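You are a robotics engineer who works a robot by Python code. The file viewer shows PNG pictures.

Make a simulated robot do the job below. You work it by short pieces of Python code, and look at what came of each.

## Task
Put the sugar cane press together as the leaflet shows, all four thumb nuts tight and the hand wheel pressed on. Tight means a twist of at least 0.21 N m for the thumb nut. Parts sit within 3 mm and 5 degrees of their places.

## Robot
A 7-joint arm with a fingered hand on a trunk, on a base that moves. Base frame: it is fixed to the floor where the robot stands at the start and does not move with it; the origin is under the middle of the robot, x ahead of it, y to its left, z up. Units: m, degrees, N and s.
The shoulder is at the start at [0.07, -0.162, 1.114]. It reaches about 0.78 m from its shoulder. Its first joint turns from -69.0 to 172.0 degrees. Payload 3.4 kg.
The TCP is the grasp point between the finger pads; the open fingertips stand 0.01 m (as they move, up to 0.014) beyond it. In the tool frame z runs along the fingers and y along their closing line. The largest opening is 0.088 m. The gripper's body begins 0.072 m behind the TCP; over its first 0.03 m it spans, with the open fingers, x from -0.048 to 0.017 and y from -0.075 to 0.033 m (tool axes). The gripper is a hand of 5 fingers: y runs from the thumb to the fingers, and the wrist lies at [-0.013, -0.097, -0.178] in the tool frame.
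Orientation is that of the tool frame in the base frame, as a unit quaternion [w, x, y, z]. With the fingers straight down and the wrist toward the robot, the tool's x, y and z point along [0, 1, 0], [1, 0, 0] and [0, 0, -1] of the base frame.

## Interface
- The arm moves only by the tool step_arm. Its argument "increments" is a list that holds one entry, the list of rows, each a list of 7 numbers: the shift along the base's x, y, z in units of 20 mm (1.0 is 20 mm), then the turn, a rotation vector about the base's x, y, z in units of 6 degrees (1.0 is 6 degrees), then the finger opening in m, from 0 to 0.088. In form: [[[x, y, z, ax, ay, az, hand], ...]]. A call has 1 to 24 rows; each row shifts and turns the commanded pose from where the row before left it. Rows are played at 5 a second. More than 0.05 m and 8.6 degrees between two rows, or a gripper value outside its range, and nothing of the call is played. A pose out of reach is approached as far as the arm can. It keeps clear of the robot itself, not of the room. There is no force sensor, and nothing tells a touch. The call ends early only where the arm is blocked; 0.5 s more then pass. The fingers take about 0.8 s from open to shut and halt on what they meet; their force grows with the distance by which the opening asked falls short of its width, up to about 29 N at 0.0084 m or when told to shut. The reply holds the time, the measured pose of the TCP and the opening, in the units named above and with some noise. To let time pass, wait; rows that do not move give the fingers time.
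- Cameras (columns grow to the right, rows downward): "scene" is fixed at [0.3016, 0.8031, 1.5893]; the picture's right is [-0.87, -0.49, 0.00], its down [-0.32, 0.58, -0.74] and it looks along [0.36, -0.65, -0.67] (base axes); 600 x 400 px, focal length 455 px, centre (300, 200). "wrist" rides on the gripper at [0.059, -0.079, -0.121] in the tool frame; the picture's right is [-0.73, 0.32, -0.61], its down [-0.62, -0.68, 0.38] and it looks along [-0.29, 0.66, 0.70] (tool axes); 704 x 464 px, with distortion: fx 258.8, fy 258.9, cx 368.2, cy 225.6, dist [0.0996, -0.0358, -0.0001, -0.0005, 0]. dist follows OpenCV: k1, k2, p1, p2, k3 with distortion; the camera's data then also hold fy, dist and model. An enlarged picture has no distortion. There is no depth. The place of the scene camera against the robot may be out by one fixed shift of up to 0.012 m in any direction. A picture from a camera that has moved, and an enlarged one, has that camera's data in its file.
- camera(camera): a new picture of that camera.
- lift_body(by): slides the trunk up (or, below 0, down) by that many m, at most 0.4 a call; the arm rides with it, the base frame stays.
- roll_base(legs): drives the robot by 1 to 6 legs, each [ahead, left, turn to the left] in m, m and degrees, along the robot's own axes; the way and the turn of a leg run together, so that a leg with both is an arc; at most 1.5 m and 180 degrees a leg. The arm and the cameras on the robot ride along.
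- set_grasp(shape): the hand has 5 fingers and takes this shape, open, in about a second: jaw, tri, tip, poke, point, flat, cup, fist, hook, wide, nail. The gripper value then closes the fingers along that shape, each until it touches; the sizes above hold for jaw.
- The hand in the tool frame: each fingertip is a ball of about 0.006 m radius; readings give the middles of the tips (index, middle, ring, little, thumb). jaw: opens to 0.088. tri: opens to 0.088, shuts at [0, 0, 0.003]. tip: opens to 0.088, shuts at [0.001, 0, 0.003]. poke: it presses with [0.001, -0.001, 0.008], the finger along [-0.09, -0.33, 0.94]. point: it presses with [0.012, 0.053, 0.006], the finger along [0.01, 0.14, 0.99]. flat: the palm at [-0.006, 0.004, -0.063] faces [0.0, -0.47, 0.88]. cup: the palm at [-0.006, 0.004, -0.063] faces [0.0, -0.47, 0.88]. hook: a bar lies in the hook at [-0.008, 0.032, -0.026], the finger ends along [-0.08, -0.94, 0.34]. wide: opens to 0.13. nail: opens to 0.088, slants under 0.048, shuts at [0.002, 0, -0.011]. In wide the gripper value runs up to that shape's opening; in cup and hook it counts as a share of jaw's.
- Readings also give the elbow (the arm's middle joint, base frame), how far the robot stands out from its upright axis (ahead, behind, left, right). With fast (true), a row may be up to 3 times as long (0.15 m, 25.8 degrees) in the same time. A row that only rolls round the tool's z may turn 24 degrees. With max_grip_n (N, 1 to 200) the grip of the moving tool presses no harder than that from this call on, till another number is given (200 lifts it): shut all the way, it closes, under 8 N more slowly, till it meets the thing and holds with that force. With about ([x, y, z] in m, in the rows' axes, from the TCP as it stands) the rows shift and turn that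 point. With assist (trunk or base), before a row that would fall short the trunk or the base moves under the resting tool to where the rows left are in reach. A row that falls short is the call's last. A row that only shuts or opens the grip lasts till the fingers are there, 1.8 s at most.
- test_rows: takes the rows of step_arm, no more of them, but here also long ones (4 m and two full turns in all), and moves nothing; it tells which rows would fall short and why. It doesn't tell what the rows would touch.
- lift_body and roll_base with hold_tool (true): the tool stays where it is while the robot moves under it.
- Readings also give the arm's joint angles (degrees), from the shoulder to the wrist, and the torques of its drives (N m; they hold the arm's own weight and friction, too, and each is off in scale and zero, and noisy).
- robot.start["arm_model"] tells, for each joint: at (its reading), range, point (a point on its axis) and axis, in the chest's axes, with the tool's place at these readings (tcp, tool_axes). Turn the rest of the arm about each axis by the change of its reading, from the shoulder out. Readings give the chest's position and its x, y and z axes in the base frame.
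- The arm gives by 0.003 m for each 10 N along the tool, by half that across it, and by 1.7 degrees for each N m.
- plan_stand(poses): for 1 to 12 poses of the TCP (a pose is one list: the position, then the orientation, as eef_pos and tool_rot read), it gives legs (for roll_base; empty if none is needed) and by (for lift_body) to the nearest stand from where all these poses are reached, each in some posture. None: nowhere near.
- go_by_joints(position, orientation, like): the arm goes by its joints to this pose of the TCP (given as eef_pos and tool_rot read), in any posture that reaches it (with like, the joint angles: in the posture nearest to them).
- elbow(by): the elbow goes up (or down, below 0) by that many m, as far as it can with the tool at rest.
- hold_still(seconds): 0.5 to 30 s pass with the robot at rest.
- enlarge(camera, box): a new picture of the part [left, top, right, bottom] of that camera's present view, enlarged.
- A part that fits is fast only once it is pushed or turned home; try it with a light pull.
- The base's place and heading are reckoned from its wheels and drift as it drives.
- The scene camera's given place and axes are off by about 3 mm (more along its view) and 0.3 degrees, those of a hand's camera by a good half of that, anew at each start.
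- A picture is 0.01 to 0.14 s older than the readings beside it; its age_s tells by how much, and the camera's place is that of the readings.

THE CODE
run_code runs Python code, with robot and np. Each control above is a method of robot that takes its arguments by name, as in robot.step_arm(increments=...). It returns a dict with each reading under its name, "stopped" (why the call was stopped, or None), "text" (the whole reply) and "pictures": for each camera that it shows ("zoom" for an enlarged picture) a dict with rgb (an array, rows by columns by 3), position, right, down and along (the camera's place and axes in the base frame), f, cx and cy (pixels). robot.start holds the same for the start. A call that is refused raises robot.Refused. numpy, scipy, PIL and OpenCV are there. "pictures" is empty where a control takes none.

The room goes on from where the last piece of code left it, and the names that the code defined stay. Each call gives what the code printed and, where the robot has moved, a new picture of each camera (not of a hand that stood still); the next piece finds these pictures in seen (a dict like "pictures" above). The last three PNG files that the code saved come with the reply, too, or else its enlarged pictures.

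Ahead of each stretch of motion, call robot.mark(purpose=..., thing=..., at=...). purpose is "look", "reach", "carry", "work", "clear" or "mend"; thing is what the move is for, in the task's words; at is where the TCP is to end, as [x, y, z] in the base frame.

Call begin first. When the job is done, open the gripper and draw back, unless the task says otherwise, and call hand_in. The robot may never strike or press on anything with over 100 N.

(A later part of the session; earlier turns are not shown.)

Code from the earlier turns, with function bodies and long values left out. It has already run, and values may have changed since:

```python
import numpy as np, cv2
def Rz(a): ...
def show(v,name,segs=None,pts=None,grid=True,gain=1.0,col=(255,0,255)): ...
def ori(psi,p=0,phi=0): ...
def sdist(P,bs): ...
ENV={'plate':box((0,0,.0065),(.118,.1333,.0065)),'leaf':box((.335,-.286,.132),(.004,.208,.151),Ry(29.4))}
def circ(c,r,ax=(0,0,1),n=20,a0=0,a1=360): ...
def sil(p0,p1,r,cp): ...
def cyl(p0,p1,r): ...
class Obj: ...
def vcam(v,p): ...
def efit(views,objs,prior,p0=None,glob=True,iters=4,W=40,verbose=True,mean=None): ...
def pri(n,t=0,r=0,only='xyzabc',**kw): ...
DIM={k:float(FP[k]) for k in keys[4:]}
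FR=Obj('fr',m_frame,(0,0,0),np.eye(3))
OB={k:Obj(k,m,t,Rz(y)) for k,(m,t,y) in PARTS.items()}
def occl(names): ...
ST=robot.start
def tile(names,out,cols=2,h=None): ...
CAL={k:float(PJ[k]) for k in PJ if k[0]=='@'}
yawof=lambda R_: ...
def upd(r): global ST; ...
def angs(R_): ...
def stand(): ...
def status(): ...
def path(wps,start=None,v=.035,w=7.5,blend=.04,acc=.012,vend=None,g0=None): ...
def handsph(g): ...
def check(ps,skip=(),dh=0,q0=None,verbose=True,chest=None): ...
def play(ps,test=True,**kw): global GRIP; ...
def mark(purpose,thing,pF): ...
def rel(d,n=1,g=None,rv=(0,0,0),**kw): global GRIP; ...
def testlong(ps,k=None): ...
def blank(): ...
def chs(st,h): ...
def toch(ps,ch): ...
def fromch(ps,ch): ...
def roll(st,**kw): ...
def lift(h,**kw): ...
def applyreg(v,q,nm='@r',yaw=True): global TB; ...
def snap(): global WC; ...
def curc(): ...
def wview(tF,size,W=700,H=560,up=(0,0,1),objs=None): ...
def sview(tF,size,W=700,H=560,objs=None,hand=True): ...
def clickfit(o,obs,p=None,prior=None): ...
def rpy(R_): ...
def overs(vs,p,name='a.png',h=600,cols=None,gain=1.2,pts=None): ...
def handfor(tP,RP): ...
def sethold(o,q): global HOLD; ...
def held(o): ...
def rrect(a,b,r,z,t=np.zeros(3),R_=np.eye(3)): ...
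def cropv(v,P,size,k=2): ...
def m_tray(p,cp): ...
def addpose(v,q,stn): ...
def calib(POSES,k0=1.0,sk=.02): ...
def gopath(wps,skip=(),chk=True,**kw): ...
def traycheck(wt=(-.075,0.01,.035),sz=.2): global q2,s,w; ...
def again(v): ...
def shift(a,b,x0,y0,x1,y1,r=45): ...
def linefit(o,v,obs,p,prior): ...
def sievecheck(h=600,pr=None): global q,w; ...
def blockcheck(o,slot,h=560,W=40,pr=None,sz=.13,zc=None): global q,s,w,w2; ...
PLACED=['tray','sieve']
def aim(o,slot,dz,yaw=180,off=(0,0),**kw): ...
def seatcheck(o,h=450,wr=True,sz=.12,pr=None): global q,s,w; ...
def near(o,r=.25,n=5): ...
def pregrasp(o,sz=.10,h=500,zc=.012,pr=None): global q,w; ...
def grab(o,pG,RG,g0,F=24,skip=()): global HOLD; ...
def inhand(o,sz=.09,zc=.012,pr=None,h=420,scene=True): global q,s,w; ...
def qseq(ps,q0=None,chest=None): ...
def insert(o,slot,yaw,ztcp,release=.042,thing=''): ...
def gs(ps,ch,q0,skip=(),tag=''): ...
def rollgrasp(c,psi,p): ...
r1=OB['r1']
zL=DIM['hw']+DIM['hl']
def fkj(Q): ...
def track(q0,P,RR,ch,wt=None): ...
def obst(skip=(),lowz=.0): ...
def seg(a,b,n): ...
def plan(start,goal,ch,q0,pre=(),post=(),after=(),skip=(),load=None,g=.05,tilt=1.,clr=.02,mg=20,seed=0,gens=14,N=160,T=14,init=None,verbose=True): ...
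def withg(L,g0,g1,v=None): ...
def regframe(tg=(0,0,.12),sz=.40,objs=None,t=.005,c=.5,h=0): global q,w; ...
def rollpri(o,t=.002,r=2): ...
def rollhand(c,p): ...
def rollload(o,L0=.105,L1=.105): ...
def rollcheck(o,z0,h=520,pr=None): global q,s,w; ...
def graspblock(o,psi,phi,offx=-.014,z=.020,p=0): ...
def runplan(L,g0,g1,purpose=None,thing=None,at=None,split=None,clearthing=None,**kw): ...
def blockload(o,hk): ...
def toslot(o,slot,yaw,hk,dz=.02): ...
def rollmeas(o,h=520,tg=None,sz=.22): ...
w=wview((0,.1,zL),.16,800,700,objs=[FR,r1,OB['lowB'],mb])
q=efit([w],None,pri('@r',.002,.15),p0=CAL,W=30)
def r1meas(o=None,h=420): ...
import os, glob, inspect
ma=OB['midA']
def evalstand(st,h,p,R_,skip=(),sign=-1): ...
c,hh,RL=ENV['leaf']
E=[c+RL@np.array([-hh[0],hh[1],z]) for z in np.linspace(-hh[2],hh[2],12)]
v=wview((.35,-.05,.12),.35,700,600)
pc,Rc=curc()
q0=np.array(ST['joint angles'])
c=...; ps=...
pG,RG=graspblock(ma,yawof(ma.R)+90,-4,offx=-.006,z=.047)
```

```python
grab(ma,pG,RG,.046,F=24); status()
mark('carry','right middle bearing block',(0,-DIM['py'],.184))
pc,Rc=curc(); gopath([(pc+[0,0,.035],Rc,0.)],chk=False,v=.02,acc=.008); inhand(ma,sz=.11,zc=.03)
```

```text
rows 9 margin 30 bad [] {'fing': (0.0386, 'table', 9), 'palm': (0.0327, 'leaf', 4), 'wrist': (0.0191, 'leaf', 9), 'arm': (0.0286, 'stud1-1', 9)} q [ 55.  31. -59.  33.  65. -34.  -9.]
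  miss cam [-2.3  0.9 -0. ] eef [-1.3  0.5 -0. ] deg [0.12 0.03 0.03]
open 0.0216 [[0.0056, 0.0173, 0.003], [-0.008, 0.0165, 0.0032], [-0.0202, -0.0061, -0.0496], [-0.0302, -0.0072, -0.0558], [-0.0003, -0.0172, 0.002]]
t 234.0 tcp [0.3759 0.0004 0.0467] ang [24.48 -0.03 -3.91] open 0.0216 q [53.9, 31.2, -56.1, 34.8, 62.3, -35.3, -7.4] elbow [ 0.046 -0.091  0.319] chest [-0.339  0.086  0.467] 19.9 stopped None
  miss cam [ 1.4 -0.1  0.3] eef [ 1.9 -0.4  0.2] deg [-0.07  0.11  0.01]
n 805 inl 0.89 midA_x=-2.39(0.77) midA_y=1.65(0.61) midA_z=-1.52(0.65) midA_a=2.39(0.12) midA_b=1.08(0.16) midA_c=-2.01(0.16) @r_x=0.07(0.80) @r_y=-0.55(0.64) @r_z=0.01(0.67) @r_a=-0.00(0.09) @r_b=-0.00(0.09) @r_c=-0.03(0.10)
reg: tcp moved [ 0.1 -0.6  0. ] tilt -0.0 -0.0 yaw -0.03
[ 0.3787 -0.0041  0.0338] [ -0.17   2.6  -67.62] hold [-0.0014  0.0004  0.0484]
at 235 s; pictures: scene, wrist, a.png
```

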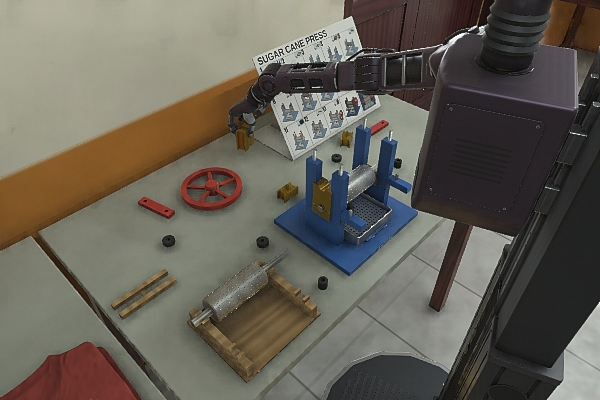

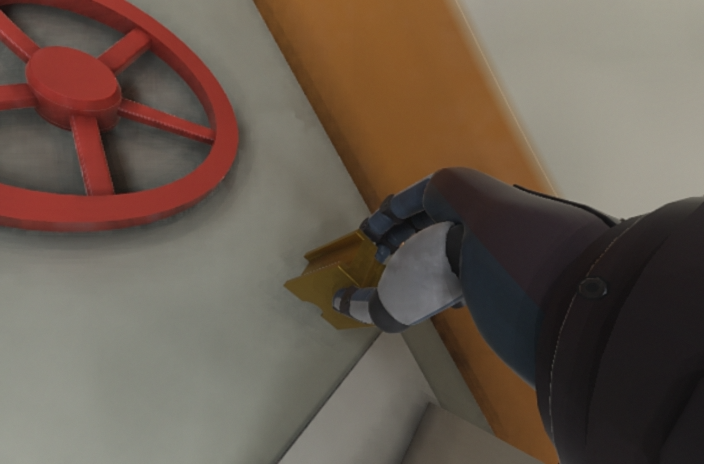

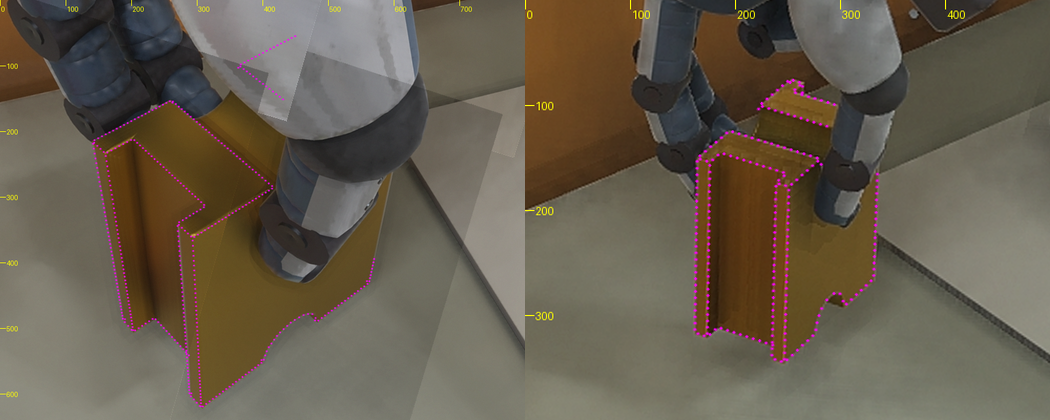

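```python
for yw in(0,180): print(yw,angs(handfor((0,0,0),Rz(yw))[1]))
lift(.63); snap(); held(ma); status()
toslot(ma,-1,0,'hm')
```

```text
0 [92.11 -0.02 -6.54]
180 [-87.89  -0.02  -6.54]
t 237.8 tcp [0.3768 0.     0.242 ] ang [24.39 -0.1  -3.82] open 0.0196 q [55.4, 37.3, -59.0, 47.5, 58.9, -40.9, 2.6] elbow [ 0.047 -0.123  0.492] chest [-0.336  0.086  0.625] 19.9 stopped None
plan cost 0.47 len 0.40 (direct 0.40) margin 12 (step 13/17 j4) hand 0.014 arm 0.172 tilt 0 yaw 5 q [ 13.  83. -73. 113. 112. -11. -87.] end [ 13.  83. -73. 113. 112. -11. -87.]
           margin  13@21/23 j4 step 28 q4min  47  [  5. 100. -59. 129. 113. -12. -78.]
t 243.6 tcp [-0.0069 -0.0852  0.2782] ang [91.65  0.37 -6.54] open 0.0195 q [17.4, 98.7, -68.9, 128.7, 107.6, -14.8, -73.2] elbow [-0.112 -0.331  0.648] chest [-0.339  0.085  0.625] 19.9 stopped None
n 3056 inl 0.83 @r_x=1.30(0.15) @r_y=-0.60(0.17) @r_z=0.06(0.16) @r_a=-0.01(0.03) @r_b=-0.01(0.03) @r_c=-0.03(0.03) @q_x=-0.10(0.23) @q_y=0.31(0.35) @q_z=-0.50(0.27) midA_x=0.19(0.08) midA_y=-1.52(0.09) midA_z=0.26(0.13) midA_a=-0.61(0.10) midA_b=1.91(0.09) midA_c=2.15(0.13)
part [-0.17 -2.22 20.64] [-0.32  1.99  1.65]
at 244 s; pictures: scene, wrist, a.png
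```

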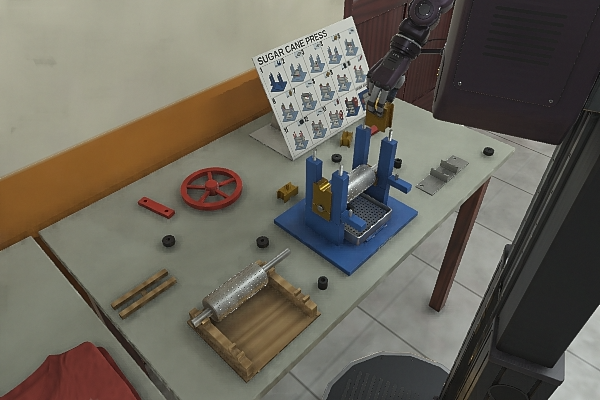

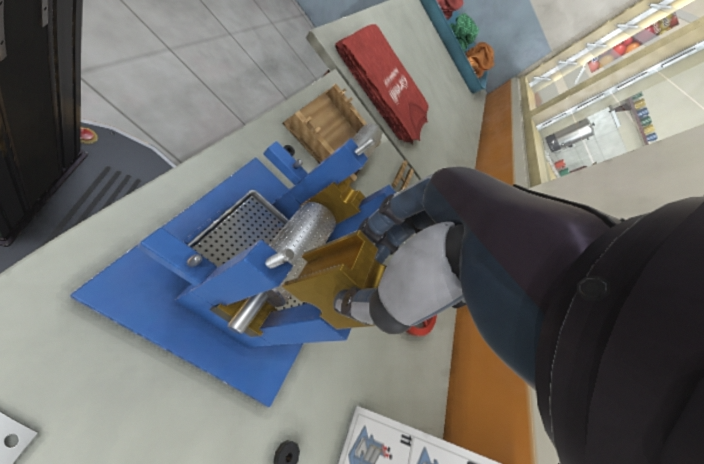

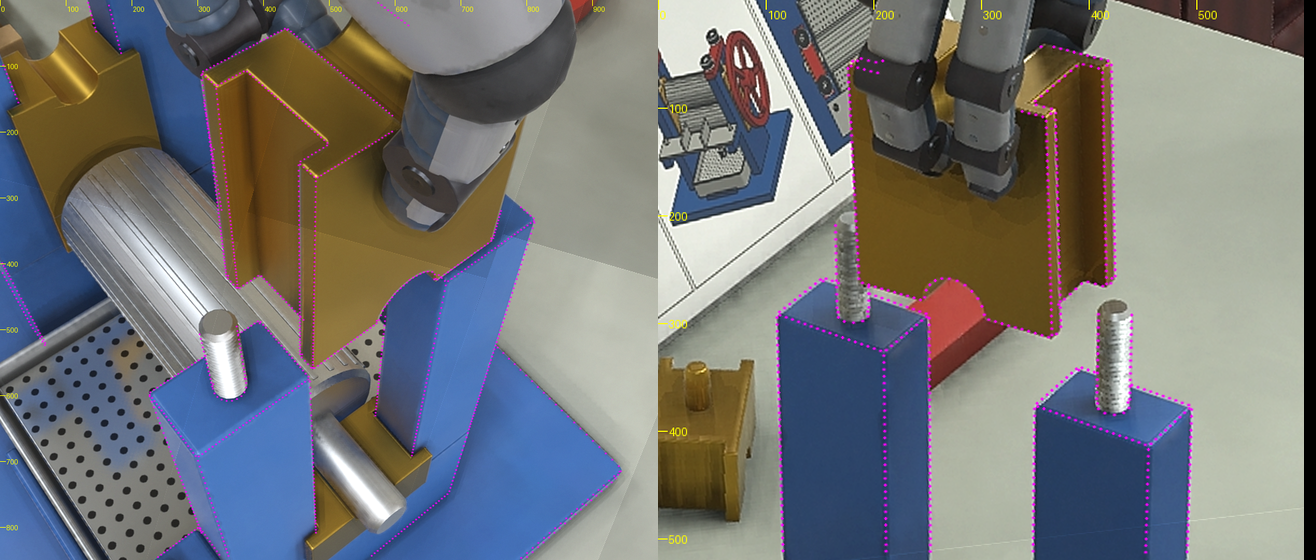

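```python
p_,R_=aim(ma,-1,.003,yaw=0); print(p_,angs(R_))
gopath([(p_,R_,0.)],chk=False,v=.008,acc=.004); held(ma); blockcheck(ma,-1,sz=.11); status()
tips=np.array(ST['fingertips']); pc,Rc=curc(); print((tips@Rc.T+pc).round(4))
```

```text
reg: tcp moved [ 1.4 -0.6  0.1] tilt -0.01 -0.01 yaw -0.03
[-0.0073 -0.0848  0.2601] [89.96  0.58 -8.46]
  miss cam [2.1 1.2 2.4] eef [1.7 2.9 1.2] deg [-0.14 -0.07  0.37]
n 2986 inl 0.83 @r_x=-0.67(0.12) @r_y=-0.75(0.14) @r_z=-1.66(0.15) @r_a=0.04(0.03) @r_b=0.03(0.03) @r_c=-0.05(0.03) @q_x=-0.05(0.23) @q_y=0.24(0.35) @q_z=-0.28(0.28) midA_x=-1.45(0.07) midA_y=-0.70(0.08) midA_z=-2.12(0.13) midA_a=-0.31(0.09) midA_b=0.81(0.08) midA_c=1.61(0.11)
part [0.68 0.47 3.26] [-0.43  0.74  1.98]
t 244.8 tcp [-0.0057 -0.0819  0.2613] ang [90.35  0.46 -8.61] open 0.0191 q [13.9, 96.3, -68.8, 127.8, 96.5, -9.9, -64.6] elbow [-0.104 -0.334  0.638] chest [-0.338  0.084  0.625] 19.9 stopped None
[[-0.0131 -0.0664  0.2579]
 [ 0.0027 -0.0668  0.259 ]
 [ 0.0086 -0.0875  0.3194]
 [ 0.0163 -0.0893  0.3259]
 [-0.0036 -0.1028  0.2603]]
at 245 s; pictures: scene, wrist, a.png
```

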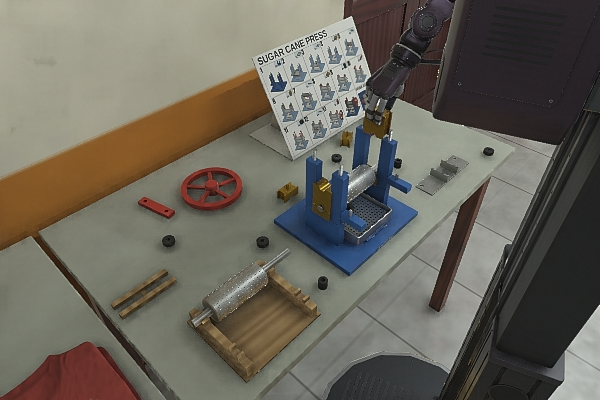

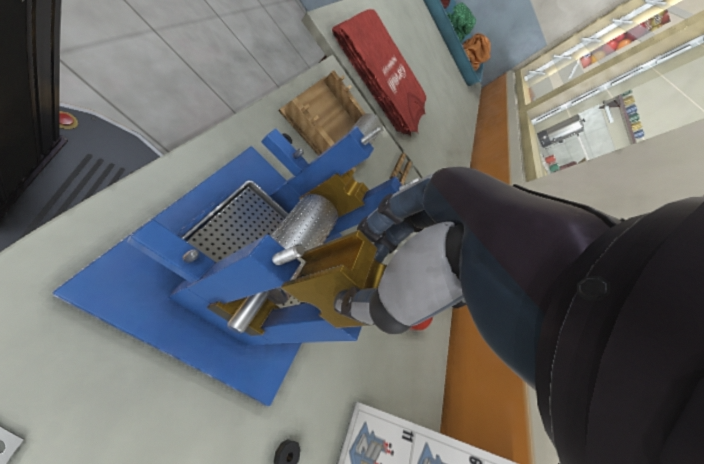

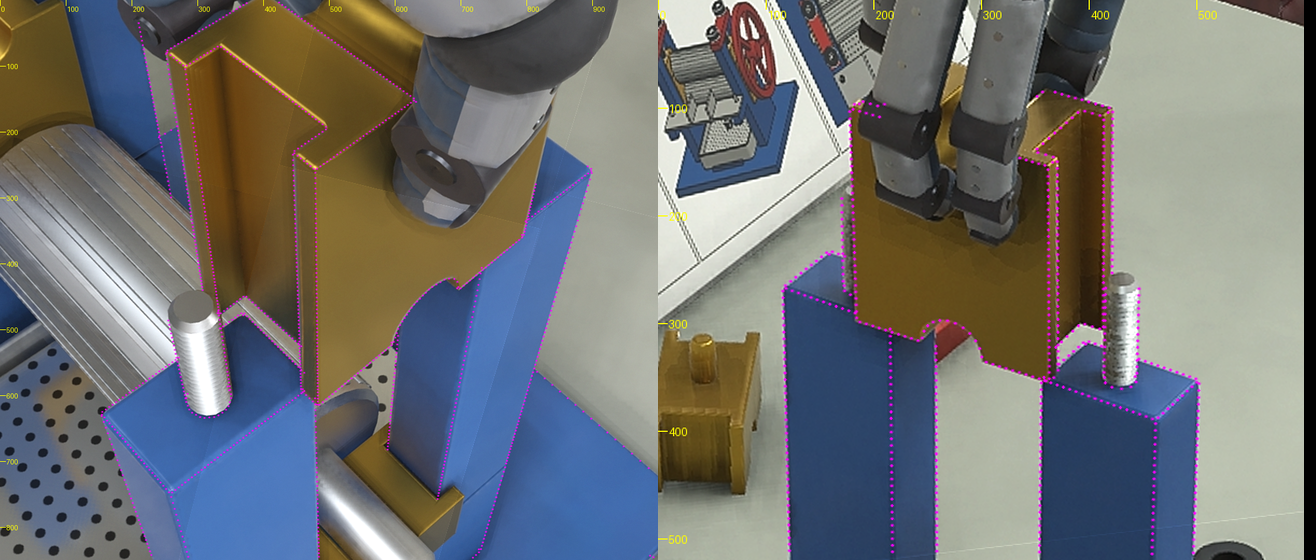

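```python
p_,R_=aim(ma,-1,-.007,yaw=-.3); tq=np.array(ST['joint torques']); print(p_,angs(R_))
gopath([(p_+[0,0,.0085],R_,0.),(p_,R_,0.)],chk=False,v=.005,acc=.004,blend=.001); held(ma); print('dtq',np.array(ST['joint torques'])-tq); blockcheck(ma,-1,sz=.11,h=500); status()
```

```text
reg: tcp moved [-0.7 -0.7 -1.6] tilt 0.04 0.03 yaw -0.05
[-0.0072 -0.0848  0.2504] [88.    0.89 -9.26]
  miss cam [-1.5  0.  -0.1] eef [-1.3 -1.3 -1.6] deg [ 0.37 -0.21  0.05]
dtq [-0.71  1.16 -0.7   0.72 -0.02  0.09  0.04]
n 2811 inl 0.83 @r_x=0.29(0.12) @r_y=-0.55(0.13) @r_z=0.13(0.16) @r_a=0.02(0.03) @r_b=-0.01(0.03) @r_c=-0.03(0.03) @q_x=-0.01(0.23) @q_y=0.20(0.35) @q_z=-0.23(0.28) midA_x=1.02(0.09) midA_y=-0.37(0.09) midA_z=-0.04(0.13) midA_a=0.39(0.10) midA_b=-1.10(0.09) midA_c=-0.86(0.12)
part [-0.32 -0.03 -7.15] [ 0.77 -1.31 -1.12]
t 246.4 tcp [-0.0085 -0.0861  0.2488] ang [88.16  1.21 -9.44] open 0.0194 q [12.0, 95.4, -70.2, 127.1, 89.2, -5.2, -58.1] elbow [-0.107 -0.33   0.627] chest [-0.338  0.084  0.624] 19.8 stopped None
at 246 s; pictures: scene, wrist, a.png
```

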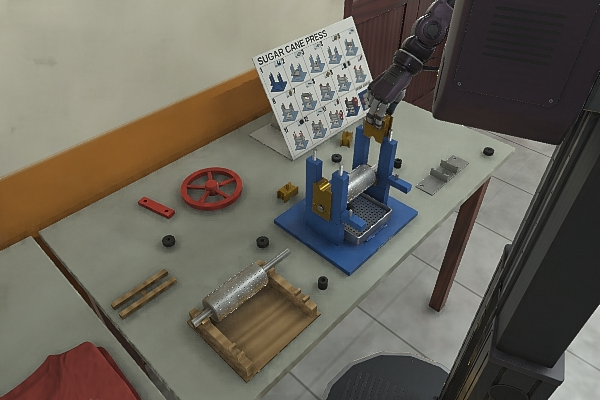

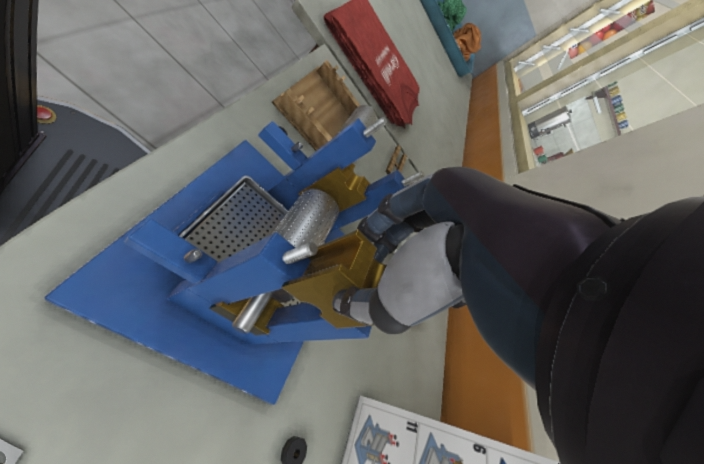

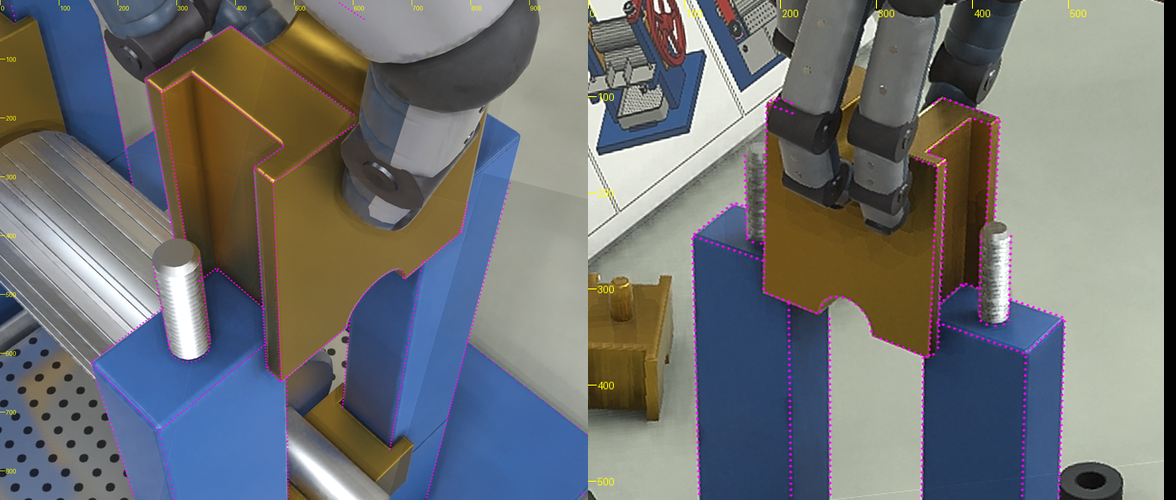

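```python
applyreg(w,q); sethold(ma,q); p0,R0=curc(); tq=np.array(ST['joint torques']); print(p0)
R1=ori(89.2,.6,-6.5)
gopath([(np.array([-.0062,p0[1],.225]),R1,0.),(np.array([-.006,p0[1],.192]),R1,0.)],chk=False,v=.009,acc=.004); held(ma); print('dtq',np.array(ST['joint torques'])-tq,ma.t); status()
a=sview((0,-.085,.22),.15,600,520); b=wview((-.02,-.085,.22),.13,700,600); show(a,'t0.png'); show(b,'t1.png'); tile(['t0.png','t1.png'],'a.png',h=520)
```

```text
reg: tcp moved [ 0.3 -0.6  0.2] tilt 0.02 -0.01 yaw -0.03
[-0.0084 -0.0854  0.2505]
  miss cam [-0.  -0.2 -0.9] eef [-0.4  0.9  0.1] deg [-0.23  0.07 -0.19]
dtq [ 1.16 -0.65  0.54 -0.51  0.03 -0.19 -0.01] [-0.0006 -0.0855  0.1427]
t 248.6 tcp [-0.0064 -0.0845  0.1921] ang [89.01  0.39 -6.42] open 0.0194 q [11.1, 85.1, -70.5, 115.8, 101.9, -9.4, -73.5] elbow [-0.097 -0.322  0.574] chest [-0.338  0.083  0.624] 19.8 stopped None
at 249 s; pictures: scene, wrist, a.png
```

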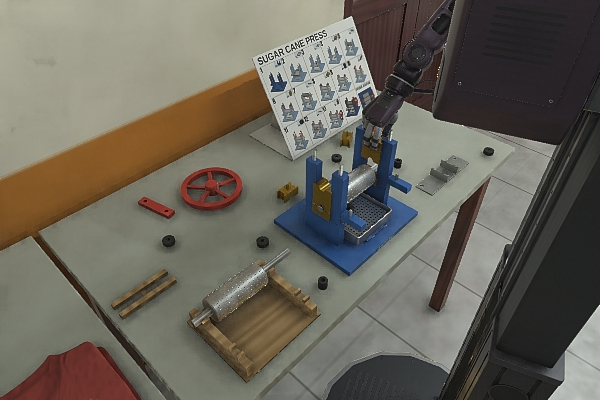

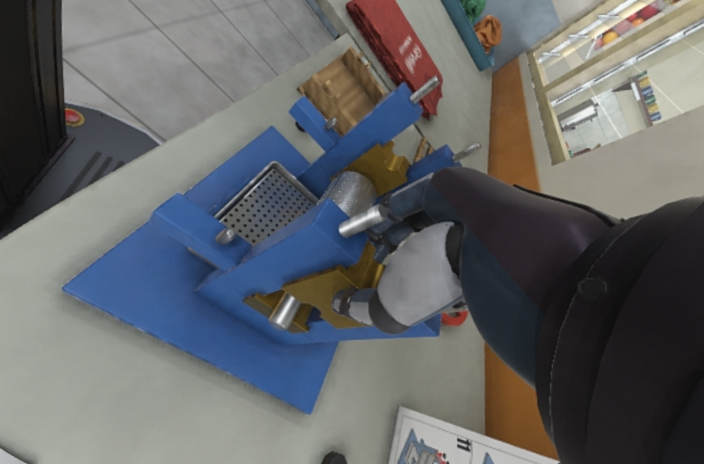

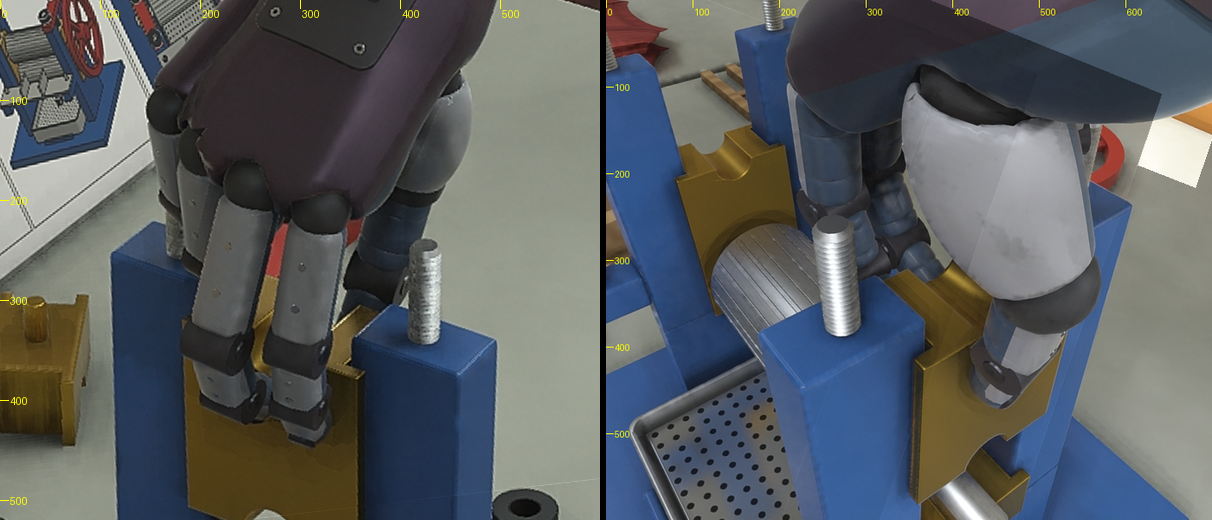

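```python
tq=np.array(ST['joint torques']); rel([0,0,-.012],2); print('dtq',np.array(ST['joint torques'])-tq)
mark('clear','right middle bearing block',(0,-.085,.28)); rel([0,0,0],1,g=.042); snap(); status()
ma.t=np.array([0,-DIM['py'],OB['midB'].t[2]]); ma.R=Rz(0); seatcheck(ma); print(OB['midB'].t)
```

```text
dtq [ 0.08 -0.65 -0.35  0.26  0.11 -0.34  0.05]
t 250.9 tcp [-0.0069 -0.085   0.1786] ang [89.    0.27 -6.44] open 0.0414 q [10.1, 83.1, -70.2, 113.5, 104.1, -9.2, -76.8] elbow [-0.096 -0.319  0.564] chest [-0.338  0.084  0.624] 19.8 stopped None
n 1149 inl 0.78 midA_x=-0.42(0.13) midA_y=-0.14(0.11) midA_z=-0.46(0.12) midA_a=0.39(0.12) midA_b=0.08(0.14) midA_c=-0.08(0.15) @r_x=0.85(0.16) @r_y=0.77(0.24) @r_z=-0.09(0.17) @r_a=0.10(0.05) @r_b=-0.12(0.05) @r_c=0.08(0.07)
midA [ -0.4 -84.9 104.1] [ 0.39  0.08 -0.08]
[0.     0.0847 0.1046]
at 251 s; pictures: scene, wrist, a.png
```

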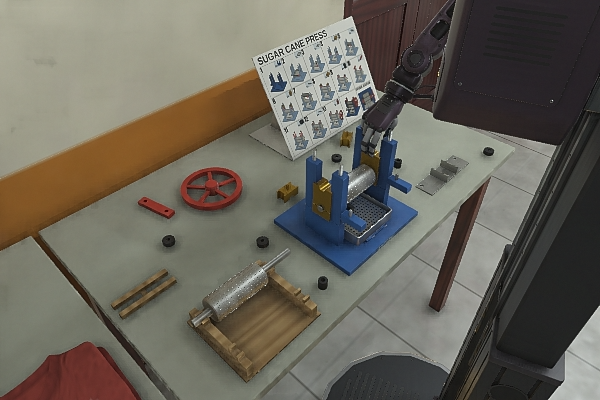

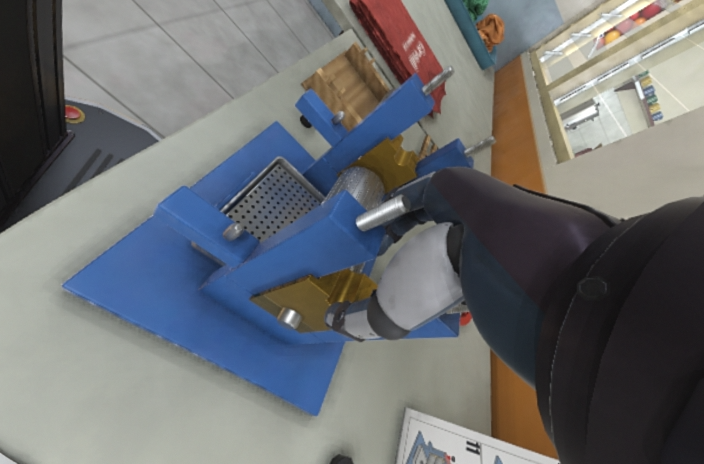

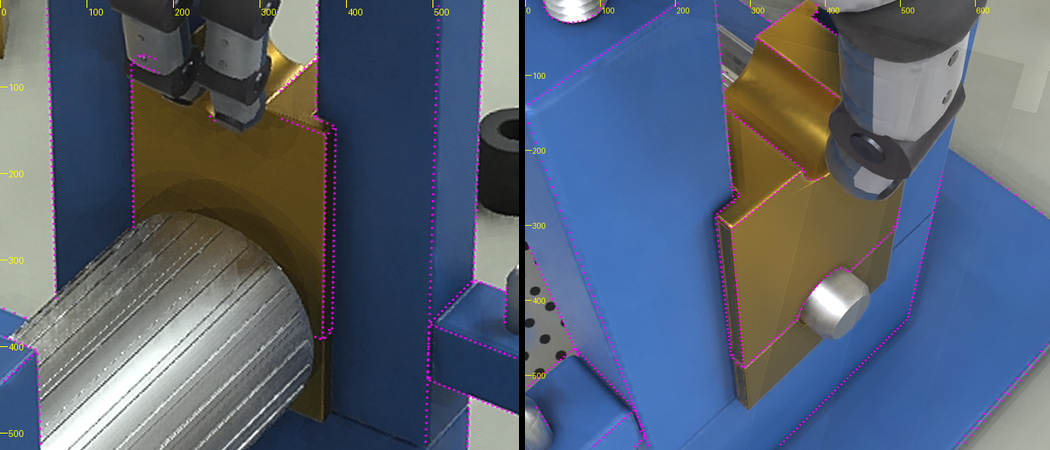

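```python
applyreg(w,q); ma.t[2]=.1043; OB['midB'].t[2]=.1043; PLACED.append('midA')
oth=[OB[k] for k in PLACED if k[:3] in('low','mid')]
w_=wview((0,-.1,zL),.10,800,700,objs=[FR,r1]+oth)
q_=efit([w_],None,{**pri('@r',.001,.1,c=.1),**pri('r1',.0002,.05,'xyzac',y=.003)},p0=CAL,W=30); print((r1.pose(q_)[0]*1000).round(1)); overs([w_],q_,'a.png',h=520)
r2=OB['r2']; print(r2.t,rpy(r2.R))
q0=np.array(ST['joint angles']); pc,Rc=curc(); ch0=stand()
pG,RG=rollgrasp(r2.t,0,18); print(pG)
L2=(-.47,.35,15); chL=chs(L2,.51); chLH=chs(L2,.64)
pre_=(pG+[0,0,.125],RG,0.); goal=fromch(toch([pre_],chL),ch0)[0]; print(goal[0],angs(goal[1]))
```

```text
reg: tcp moved [1.  1.1 0.2] tilt 0.1 -0.12 yaw 0.08
n 802 inl 0.84 @r_x=0.34(0.16) @r_y=0.27(0.20) @r_z=0.50(0.19) @r_a=-0.04(0.05) @r_b=-0.02(0.04) @r_c=0.05(0.06) r1_x=0.18(0.13) r1_y=-1.92(0.10) r1_z=0.06(0.19) r1_a=0.00(0.05) r1_c=0.02(0.05)
[  0.2  -3.1 103.9]
[0.0024 0.3495 0.0408] [0.   0.   0.06]
[0.0055 0.3545 0.0313]
[0.1354 0.1298 0.27  ] [ 4.8  17.97  0.14]
at 251 s; pictures: a.png
```

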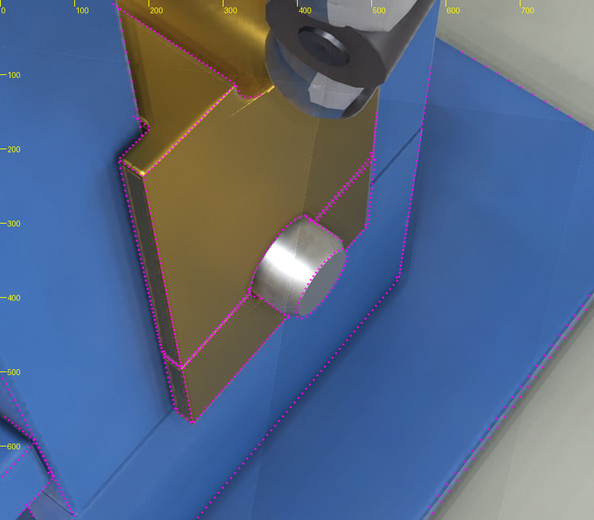

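```python
def m_rfree(p,cp):
    R_,r=p['rR'],p['rr'];ax=(0,1,0);a,b,La,Lb=p['eL'],-p['eR'],p['bL'],-p['bR']
    E_=sil((0,Lb+.003,0),(0,La-.003,0),R_,cp)+sil((0,La,0),(0,a-.001,0),r,cp)+sil((0,Lb,0),(0,b+.001,0),r,cp)
    for L,s in((La,1),(Lb,-1)):E_+=circ((0,L-s*.002,0),R_,ax,24)+circ((0,L,0),r,ax,12)
    E_+=circ((0,a,0),r-.0008,ax,12)+circ((0,b,0),r-.0008,ax,12)
    return E_,[cyl((0,Lb+.001,0),(0,La-.001,0),R_),cyl((0,a,0),(0,b,0),r)]
DIM.update(eL=.1035,eR=.1065,bL=.0655,bR=.068)
rf=Obj('rf',m_rfree,[0,0,zL],np.eye(3))
sL=sview((0,.1,zL),.07,700,600,objs=[FR,rf]+oth); sR=sview((0,-.06,zL+.01),.09,700,600,objs=[FR,rf]+oth); sL['cg']=sL['cg']+[('@q',np.eye(3))]; sR['cg']=sR['cg']+[('@q',np.eye(3))]
wR=wview((0,-.1,zL),.10,800,700,objs=[FR,rf]+oth); wL=wview((0,.04,zL+.02),.12,800,700,objs=[FR,rf]+oth)
q_=efit([sL,sR,wR,wL],None,{**pri('@r',.001,.1,c=.1),**pri('@q',.001,0),'eL':.003,'eR':.003,'bL':.003,'bR':.003},p0=CAL,W=30); overs([sL,sR,wL],q_,'a.png',h=480)
print(sorted(os.listdir('pics'))[-12:],len(os.listdir('pics')),sorted(os.listdir('data'))[-6:])
```

```text
n 2955 inl 0.72 @r_x=-0.32(0.07) @r_y=0.10(0.08) @r_z=1.11(0.08) @r_a=-0.05(0.02) @r_b=-0.13(0.02) @r_c=-0.01(0.02) @q_x=0.25(0.18) @q_y=0.38(0.23) @q_z=-0.32(0.27) eL=103.68(0.07) eR=107.87(0.08) bL=62.85(0.15) bR=66.63(0.10)
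['994_zoom.json', '994_zoom.png', '995_zoom.json', '995_zoom.png', '996_zoom.json', '996_zoom.png', '997_zoom.json', '997_zoom.png', '998_zoom.json', '998_zoom.png', '999_zoom.json', '999_zoom.png'] 2120 ['S0.npy']
at 251 s; pictures: a.png
```

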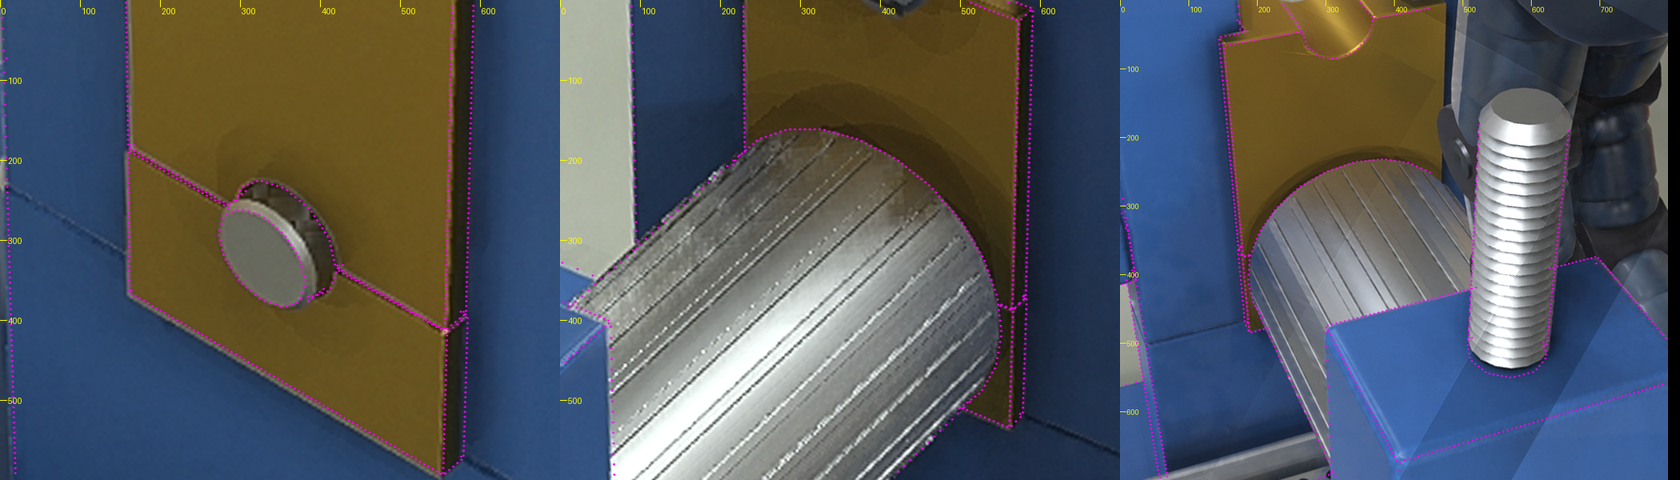

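```python
r1.t=np.array([0,-.002,zL]); DIM['rE']=.1058
com=np.array([0,-.0064,0])
pG,RG=rollgrasp(r2.t+com,0,18); pre_=(pG+[0,0,.145],RG,0.); goal=fromch(toch([pre_],chL),ch0)[0]
dz=.64-.51; top=np.array([0,-.0014,.285])
aft=[([pre_[:2],(pG,RG),(pG+[0,0,.05],RG)],chL),([(pG+[0,0,.05+dz],RG),(np.array([0,.27,.28]),RG),(top,RG),(top*[1,1,0]+[0,0,.15],RG)],chLH)]
A_=plan((pc,Rc),goal[:2],ch0,q0,pre=[(pc+[0,0,.05],Rc),(pc+[0.004,0,.085],Rc)],after=aft,tilt=.6,g=.05)
ps=path(withg(A_[0],.042,.06),start=curc(),v=.04,w=8.2); gs(ps,stand(),q0); print(qseq(ps).round(0)); testlong(ps); blank()
```

```text
plan cost 0.49 len 0.26 (direct 0.25) margin 10 (step 13/28 j6) hand 0.022 arm 0.026 tilt 12 yaw 24 q [ -3.  -3. -12. 125. -25. -71.  22.] end [-24.  40.   8.  82.  36. -10.  10.]
           margin   9@24/24 j6 step 20 q4min 114  [ -3.  -1. -13. 125. -25. -72.  23.]
[[  9.  84. -69. 114. 106.  -9. -79.]
 [  9.  86. -69. 116. 104. -10. -76.]
 [ 29.  89. -88. 120. 102. -10. -71.]
 [ 33.  93. -88. 124. 100. -12. -68.]
 [ 31.  95. -83. 126. 100. -14. -65.]
 [ 38.  94. -86. 127.  94. -16. -58.]
 [ 37.  90. -82. 125.  88. -17. -49.]
 [ 35.  86. -77. 124.  84. -19. -43.]
 [ 35.  82. -75. 122.  80. -19. -37.]
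 [ 33.  79. -72. 121.  75. -18. -32.]
 [ 29.  76. -67. 119.  68. -16. -25.]
 [ 21.  73. -59. 118.  56. -13. -14.]
 [  9.  69. -46. 118.  44. -13.  -6.]
 [ -1.  63. -35. 118.  37. -16.  -2.]
 [ -6.  56. -27. 119.  31. -20.   1.]
 [ -8.  48. -22. 120.  26. -26.   4.]
 [ -9.  42. -19. 122.  21. -31.   7.]
 [ -9.  36. -17. 123.  15. -37.  10.]
 [ -9.  29. -15. 124.   9. -43.  12.]
 [ -8.  23. -14. 125.   4. -48.  14.]
 [ -7.  17. -13. 126.  -2. -54.  16.]
 [ -7.  12. -13. 126.  -7. -59.  18.]
 [ -5.   6. -13. 126. -14. -65.  20.]
 [ -4.   1. -13. 125. -21. -69.  22.]
 [ -3.  -1. -13. 125. -25. -72.  23.]]
every row is in reach
at 251 s; pictures: scene, wrist, z.png
```

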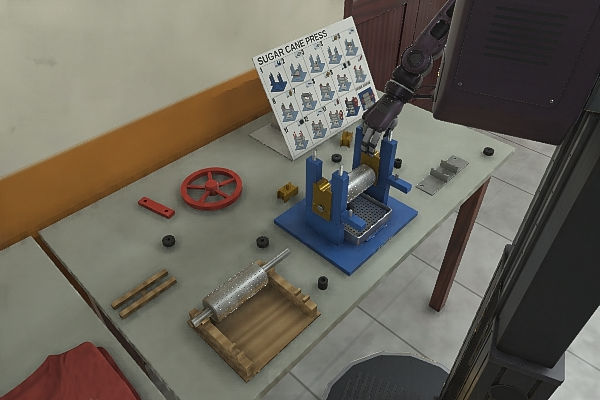

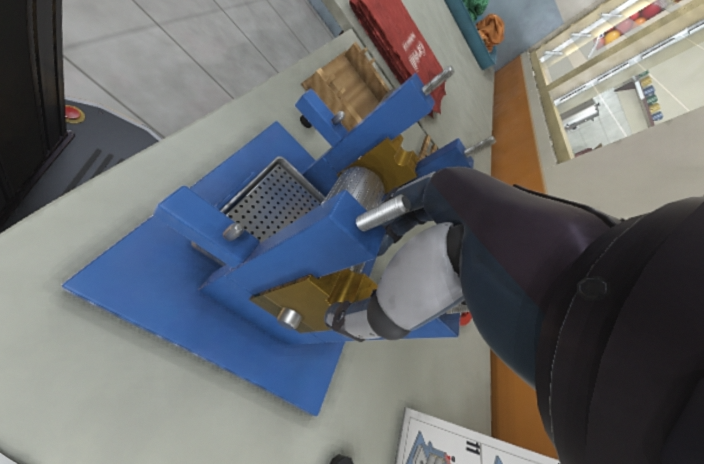

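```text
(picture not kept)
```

```python
def rollcheckpath(pose,st0,st1,h0,g=.088,load=None,skip=()):
    rel_=toch([(*pose[:2],g)],chs(st0,h0)); E_=obst(skip); out=[]
    for t in np.linspace(0,1,11):
        st=np.array(st0)*(1-t)+np.array(st1)*t; p_,R_,_=fromch(rel_,chs(st,h0))[0]; H=handsph(g)
        if load is not None: H=np.vstack([H,load])
        out.append((sdist(H[:,:3]@R_.T+p_,E_)-H[:,3]).min())
    print('drive clearance',np.round(out,3))
def stnow():
    c,A=stand(); return (c[0],c[1],yawof(A))
for hL,dzp in((.51,.115),(.53,.125),(.52,.11)):
    chL=chs(L2,hL); pre_=(pG+[0,0,dzp],RG,0.); goal=fromch(toch([pre_],chL),ch0)[0]; dz=.64-hL
    aft=[([pre_[:2],(pG,RG),(pG+[0,0,.05],RG)],chL),([(pG+[0,0,.05+dz],RG),(np.array([0,.27,.28]),RG),(top,RG),(top*[1,1,0]+[0,0,.15],RG)],chLH)]
    A_=plan((pc,Rc),goal[:2],ch0,q0,pre=[(pc+[0,0,.05],Rc),(pc+[0.004,0,.085],Rc)],after=aft,tilt=.6,g=.05); print(goal[0]); rollcheckpath(goal,stnow(),L2,ch0[0][2])
blank()
```

```text
plan cost 0.43 len 0.25 (direct 0.25) margin 16 (step 13/27 j6) hand 0.021 arm 0.031 tilt 10 yaw 22 q [ -5.  -1. -12. 120. -26. -65.  26.] end [-24.  41.   8.  82.  34. -10.  13.]
[0.136  0.1234 0.2599]
drive clearance [0.05  0.057 0.073 0.093 0.115 0.135 0.149 0.166 0.169 0.169 0.169]
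plan cost 0.43 len 0.25 (direct 0.25) margin 16 (step 19/28 j6) hand 0.021 arm 0.032 tilt 10 yaw 20 q [ -5.  -0. -13. 118. -26. -64.  28.] end [-25.  41.   7.  82.  32. -10.  15.]
[0.136  0.1234 0.2499]
drive clearance [0.045 0.052 0.069 0.09  0.113 0.13  0.145 0.159 0.159 0.159 0.159]
plan cost 0.43 len 0.25 (direct 0.25) margin 16 (step 18/27 j6) hand 0.021 arm 0.034 tilt 8 yaw 22 q [ -6.   0. -13. 117. -27. -63.  29.] end [-25.  41.   7.  82.  32. -10.  15.]
[0.136  0.1234 0.2449]
drive clearance [0.043 0.051 0.068 0.089 0.112 0.127 0.143 0.154 0.154 0.154 0.154]
at 251 s; pictures: z.png
```

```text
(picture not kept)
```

```python
hL,dzp=.53,.125
chL=chs(L2,hL); pre_=(pG+[0,0,dzp],RG,0.); goal=fromch(toch([pre_],chL),ch0)[0]; dz=.64-hL
aft=[([pre_[:2],(pG,RG),(pG+[0,0,.05],RG)],chL),([(pG+[0,0,.05+dz],RG),(np.array([0,.27,.28]),RG),(top,RG),(top*[1,1,0]+[0,0,.15],RG)],chLH)]
A_=plan((pc,Rc),goal[:2],ch0,q0,pre=[(pc+[0,0,.05],Rc),(pc+[0.004,0,.085],Rc)],after=aft,tilt=.6,g=.05)
L=A_[0]; gg=[.042,.042]+list(np.linspace(.045,.08,len(L)-2)); ps=path([(a[0],a[1],g) for a,g in zip(L,gg)],start=curc(),v=.04,w=8.2,blend=.02); check(ps)
i=int(np.argmin([np.linalg.norm(a[0]-(pc+[0.004,0,.085])) for a in ps]))
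ok=play(ps[:i+1]); mark('reach','upper roller',pG); ok=ok and play(ps[i:]); snap(); status()
if ok:
    upd(robot.set_grasp(shape='jaw')); GRIP=.088
    roll(L2); lift(hL); snap(); status()
    w=wview(r2.t,.30,1000,800,objs=[r2]+occl(['nut3','spr1'])); s=sview(r2.t,.30,900,720,objs=[r2])
    q=efit([w,s],None,{**pri('@r',.008,.15,c=.6,z=.002),**pri('r2',.002,.3,'xyc')},p0=CAL,W=45); overs([w,s],q,h=480)
```

```text
plan cost 0.43 len 0.25 (direct 0.25) margin 16 (step 19/28 j6) hand 0.021 arm 0.032 tilt 10 yaw 20 q [ -5.  -0. -13. 118. -26. -64.  28.] end [-25.  41.   7.  82.  32. -10.  15.]
rows 23 margin 11 bad [] {'fing': (0.0104, 'post1-1', 0), 'palm': (0.0076, 'stud-1-1', 0), 'wrist': (0.0642, 'stud-11', 17), 'arm': (0.0835, 'stud-1-1', 16)} q [ -7. -11.  -5. 118. -26. -58.  16.]
t 257.7 tcp [0.1367 0.1238 0.2498] ang [ 4.88 18.1   0.32] open 0.0804 q [-3.7, 6.8, -18.7, 117.5, -26.3, -66.1, 37.1] elbow [-0.204 -0.064  0.318] chest [-0.339  0.086  0.626] 19.8 stopped None
t 262.8 tcp [0.0091 0.3383 0.1513] ang [ 0.11 18.17  0.27] open 0.0828 q [-3.9, 6.8, -18.8, 117.3, -26.5, -65.8, 37.2] elbow [-0.342  0.178  0.221] chest [-0.466  0.341  0.532] 15.0 stopped None
n 620 inl 0.89 @r_x=-4.16(0.59) @r_y=1.59(0.64) @r_z=0.87(0.43) @r_a=0.03(0.13) @r_b=-0.00(0.15) @r_c=-0.22(0.15) r2_x=-0.08(0.16) r2_y=-0.29(0.13) r2_c=-0.00(0.10)
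at 263 s; pictures: scene, wrist, a.png
```

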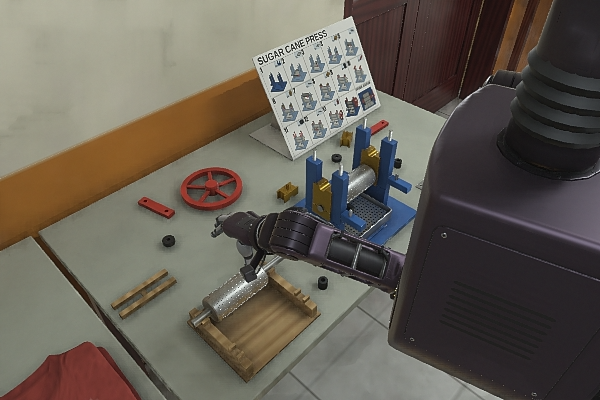

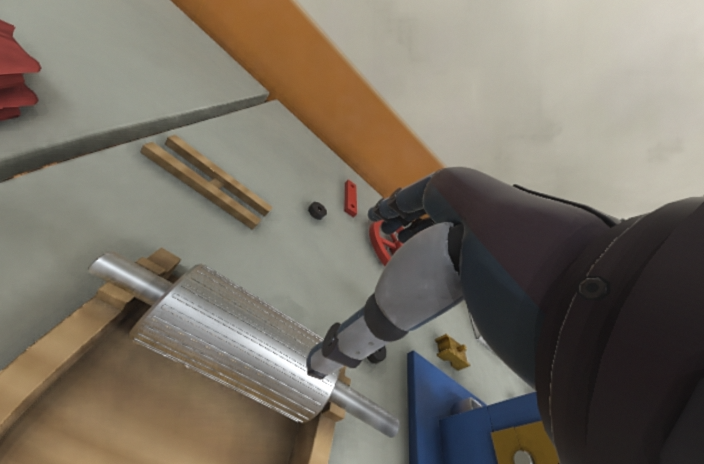

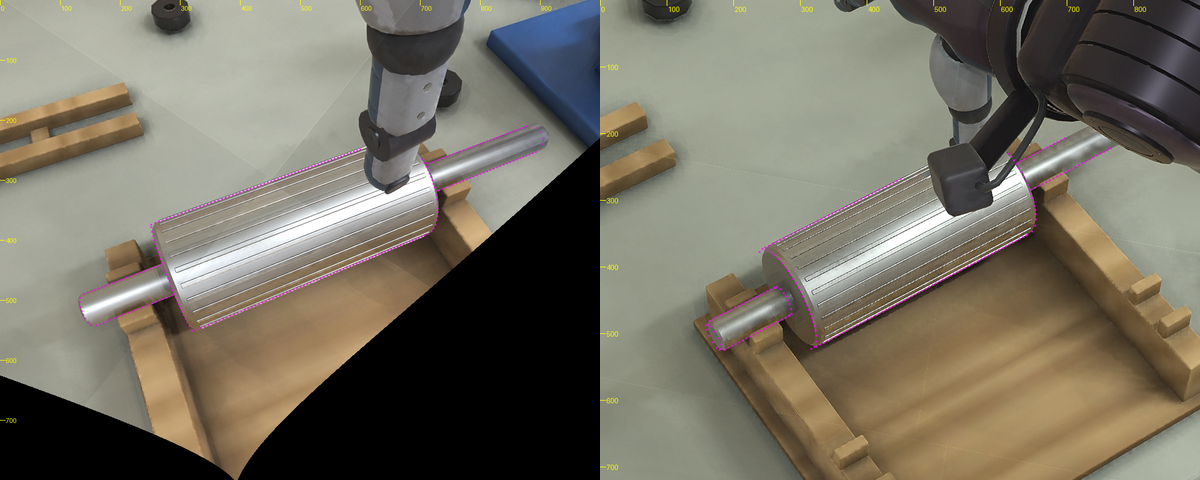

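```python
applyreg(w,q); r2.t,r2.R=r2.pose(q)
rg=Obj('rg',m_rfree,r2.t,r2.R); DIM.update(eL=.1058,eR=.1488,bL=.0655,bR=.0655)
wa=wview(r2.t+[0,.08,0],.09,800,640,objs=[rg]); wb=wview(r2.t+[0,-.105,0],.13,800,640,objs=[rg])
q_=efit([wa,wb],None,{'eL':.003,'eR':.003,'bL':.003,'bR':.003,'rR':.001,**pri('rg',.001,.3,'xc')},p0=CAL,W=30); overs([wa,wb],q_,'a.png',h=600)
```

```text
reg: tcp moved [-4.4  1.2  0.8] tilt 0.03 -0.0 yaw -0.22
n 469 inl 0.79 eL=105.77(0.07) eR=152.36(0.22) bL=65.01(0.04) bR=66.70(0.11) rR=27.39(0.06) rg_x=0.23(0.05) rg_c=0.00(0.04)
at 263 s; pictures: a.png
```

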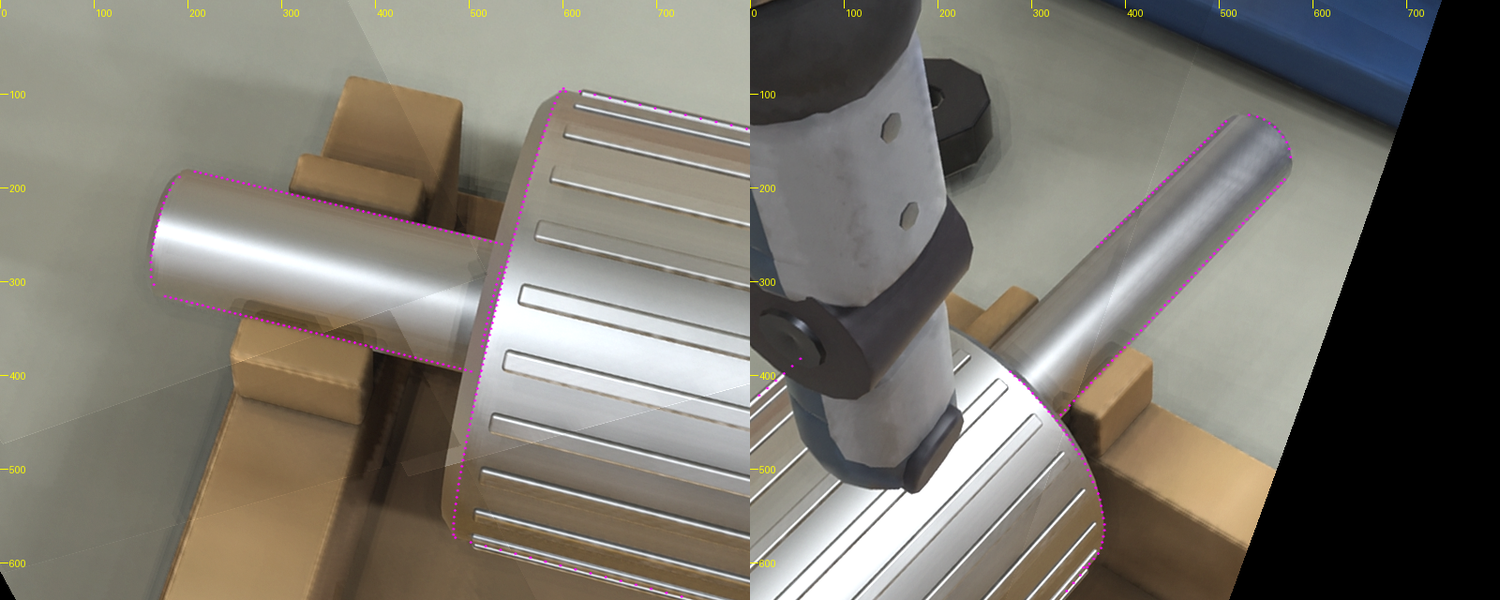

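```python
r2.t=r2.t+[.0002,-.0008,0]; DIM['rE2']=.1505; DIM['rL']=.0658
pG,RG=rollgrasp(r2.t+com,0,18); print(pG,curc()[0])
gopath([(pG+[0,0,.05],RG,.074),(pG,RG,.072)],['r2'],v=.025,acc=.008)
rel([0,0,0],1,g=0.,max_grip_n=200); snap(); print('open',ST['gripper_width'],ST['fingertips']); pc,Rc=curc(); HOLD=(Rc.T@(r2.t-pc),Rc.T@r2.R)
mark('carry','upper roller',(0,0,.152))
tq=np.array(ST['joint torques']); gopath([(pc+[0,0,.05],Rc,0.)],chk=False,v=.016,acc=.006); print('dtq',np.array(ST['joint torques'])-tq); status()
inhand(r2,sz=.30,zc=0,pr=rollpri(r2,.003,4),h=520)
```

```text
[0.0056 0.347  0.0313] [0.0041 0.3397 0.1531]
rows 8 margin 15 bad [] {'fing': (0.0104, 'table', 8), 'arm': (0.1878, 'arm1', 8), 'palm': (0.1952, 'r11', 7), 'wrist': (0.1342, 'spr10', 8)} q [ -4.   5. -20.  91. -39. -44.  55.]
  miss cam [ 2.6  1.  -0.7] eef [ 2.7  0.9 -1.8] deg [-0.16  0.12 -0.04]
open 0.0327 [[0.007, 0.0167, 0.0032], [-0.0087, 0.018, 0.0033], [-0.0226, 0.0199, -0.0006], [-0.0352, 0.0324, -0.009], [0.0006, -0.0279, 0.0016]]
  miss cam [-0.6  1.9  3. ] eef [ 0.2 -0.2  2.8] deg [ 0.01 -0.07  0.03]
dtq [ 1.56  0.28  0.76  0.58 -0.19  0.33 -0.04]
t 268.8 tcp [0.0079 0.3473 0.0807] ang [-0.13 17.88 -0.09] open 0.0322 q [-0.8, 14.4, -29.6, 102.9, -31.7, -59.3, 57.2] elbow [-0.329  0.152  0.226] chest [-0.469  0.343  0.53 ] 14.8 stopped None
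n 329 inl 0.83 r2_x=-0.79(0.78) r2_y=-2.71(0.54) r2_z=3.64(1.05) r2_a=0.70(0.19) r2_c=-1.16(0.18) @r_x=-0.04(0.81) @r_y=-2.10(0.57) @r_z=-0.10(1.06) @r_a=0.00(0.10) @r_b=0.00(0.10) @r_c=-0.03(0.10)
reg: tcp moved [-0.1 -2.2 -0.1] tilt 0.0 0.0 yaw -0.03
[0.0011 0.3477 0.0975] [ 0.7  -0.07 -1.08] hold [ 0.0004 -0.0006 -0.0176]
at 269 s; pictures: scene, wrist, a.png
```

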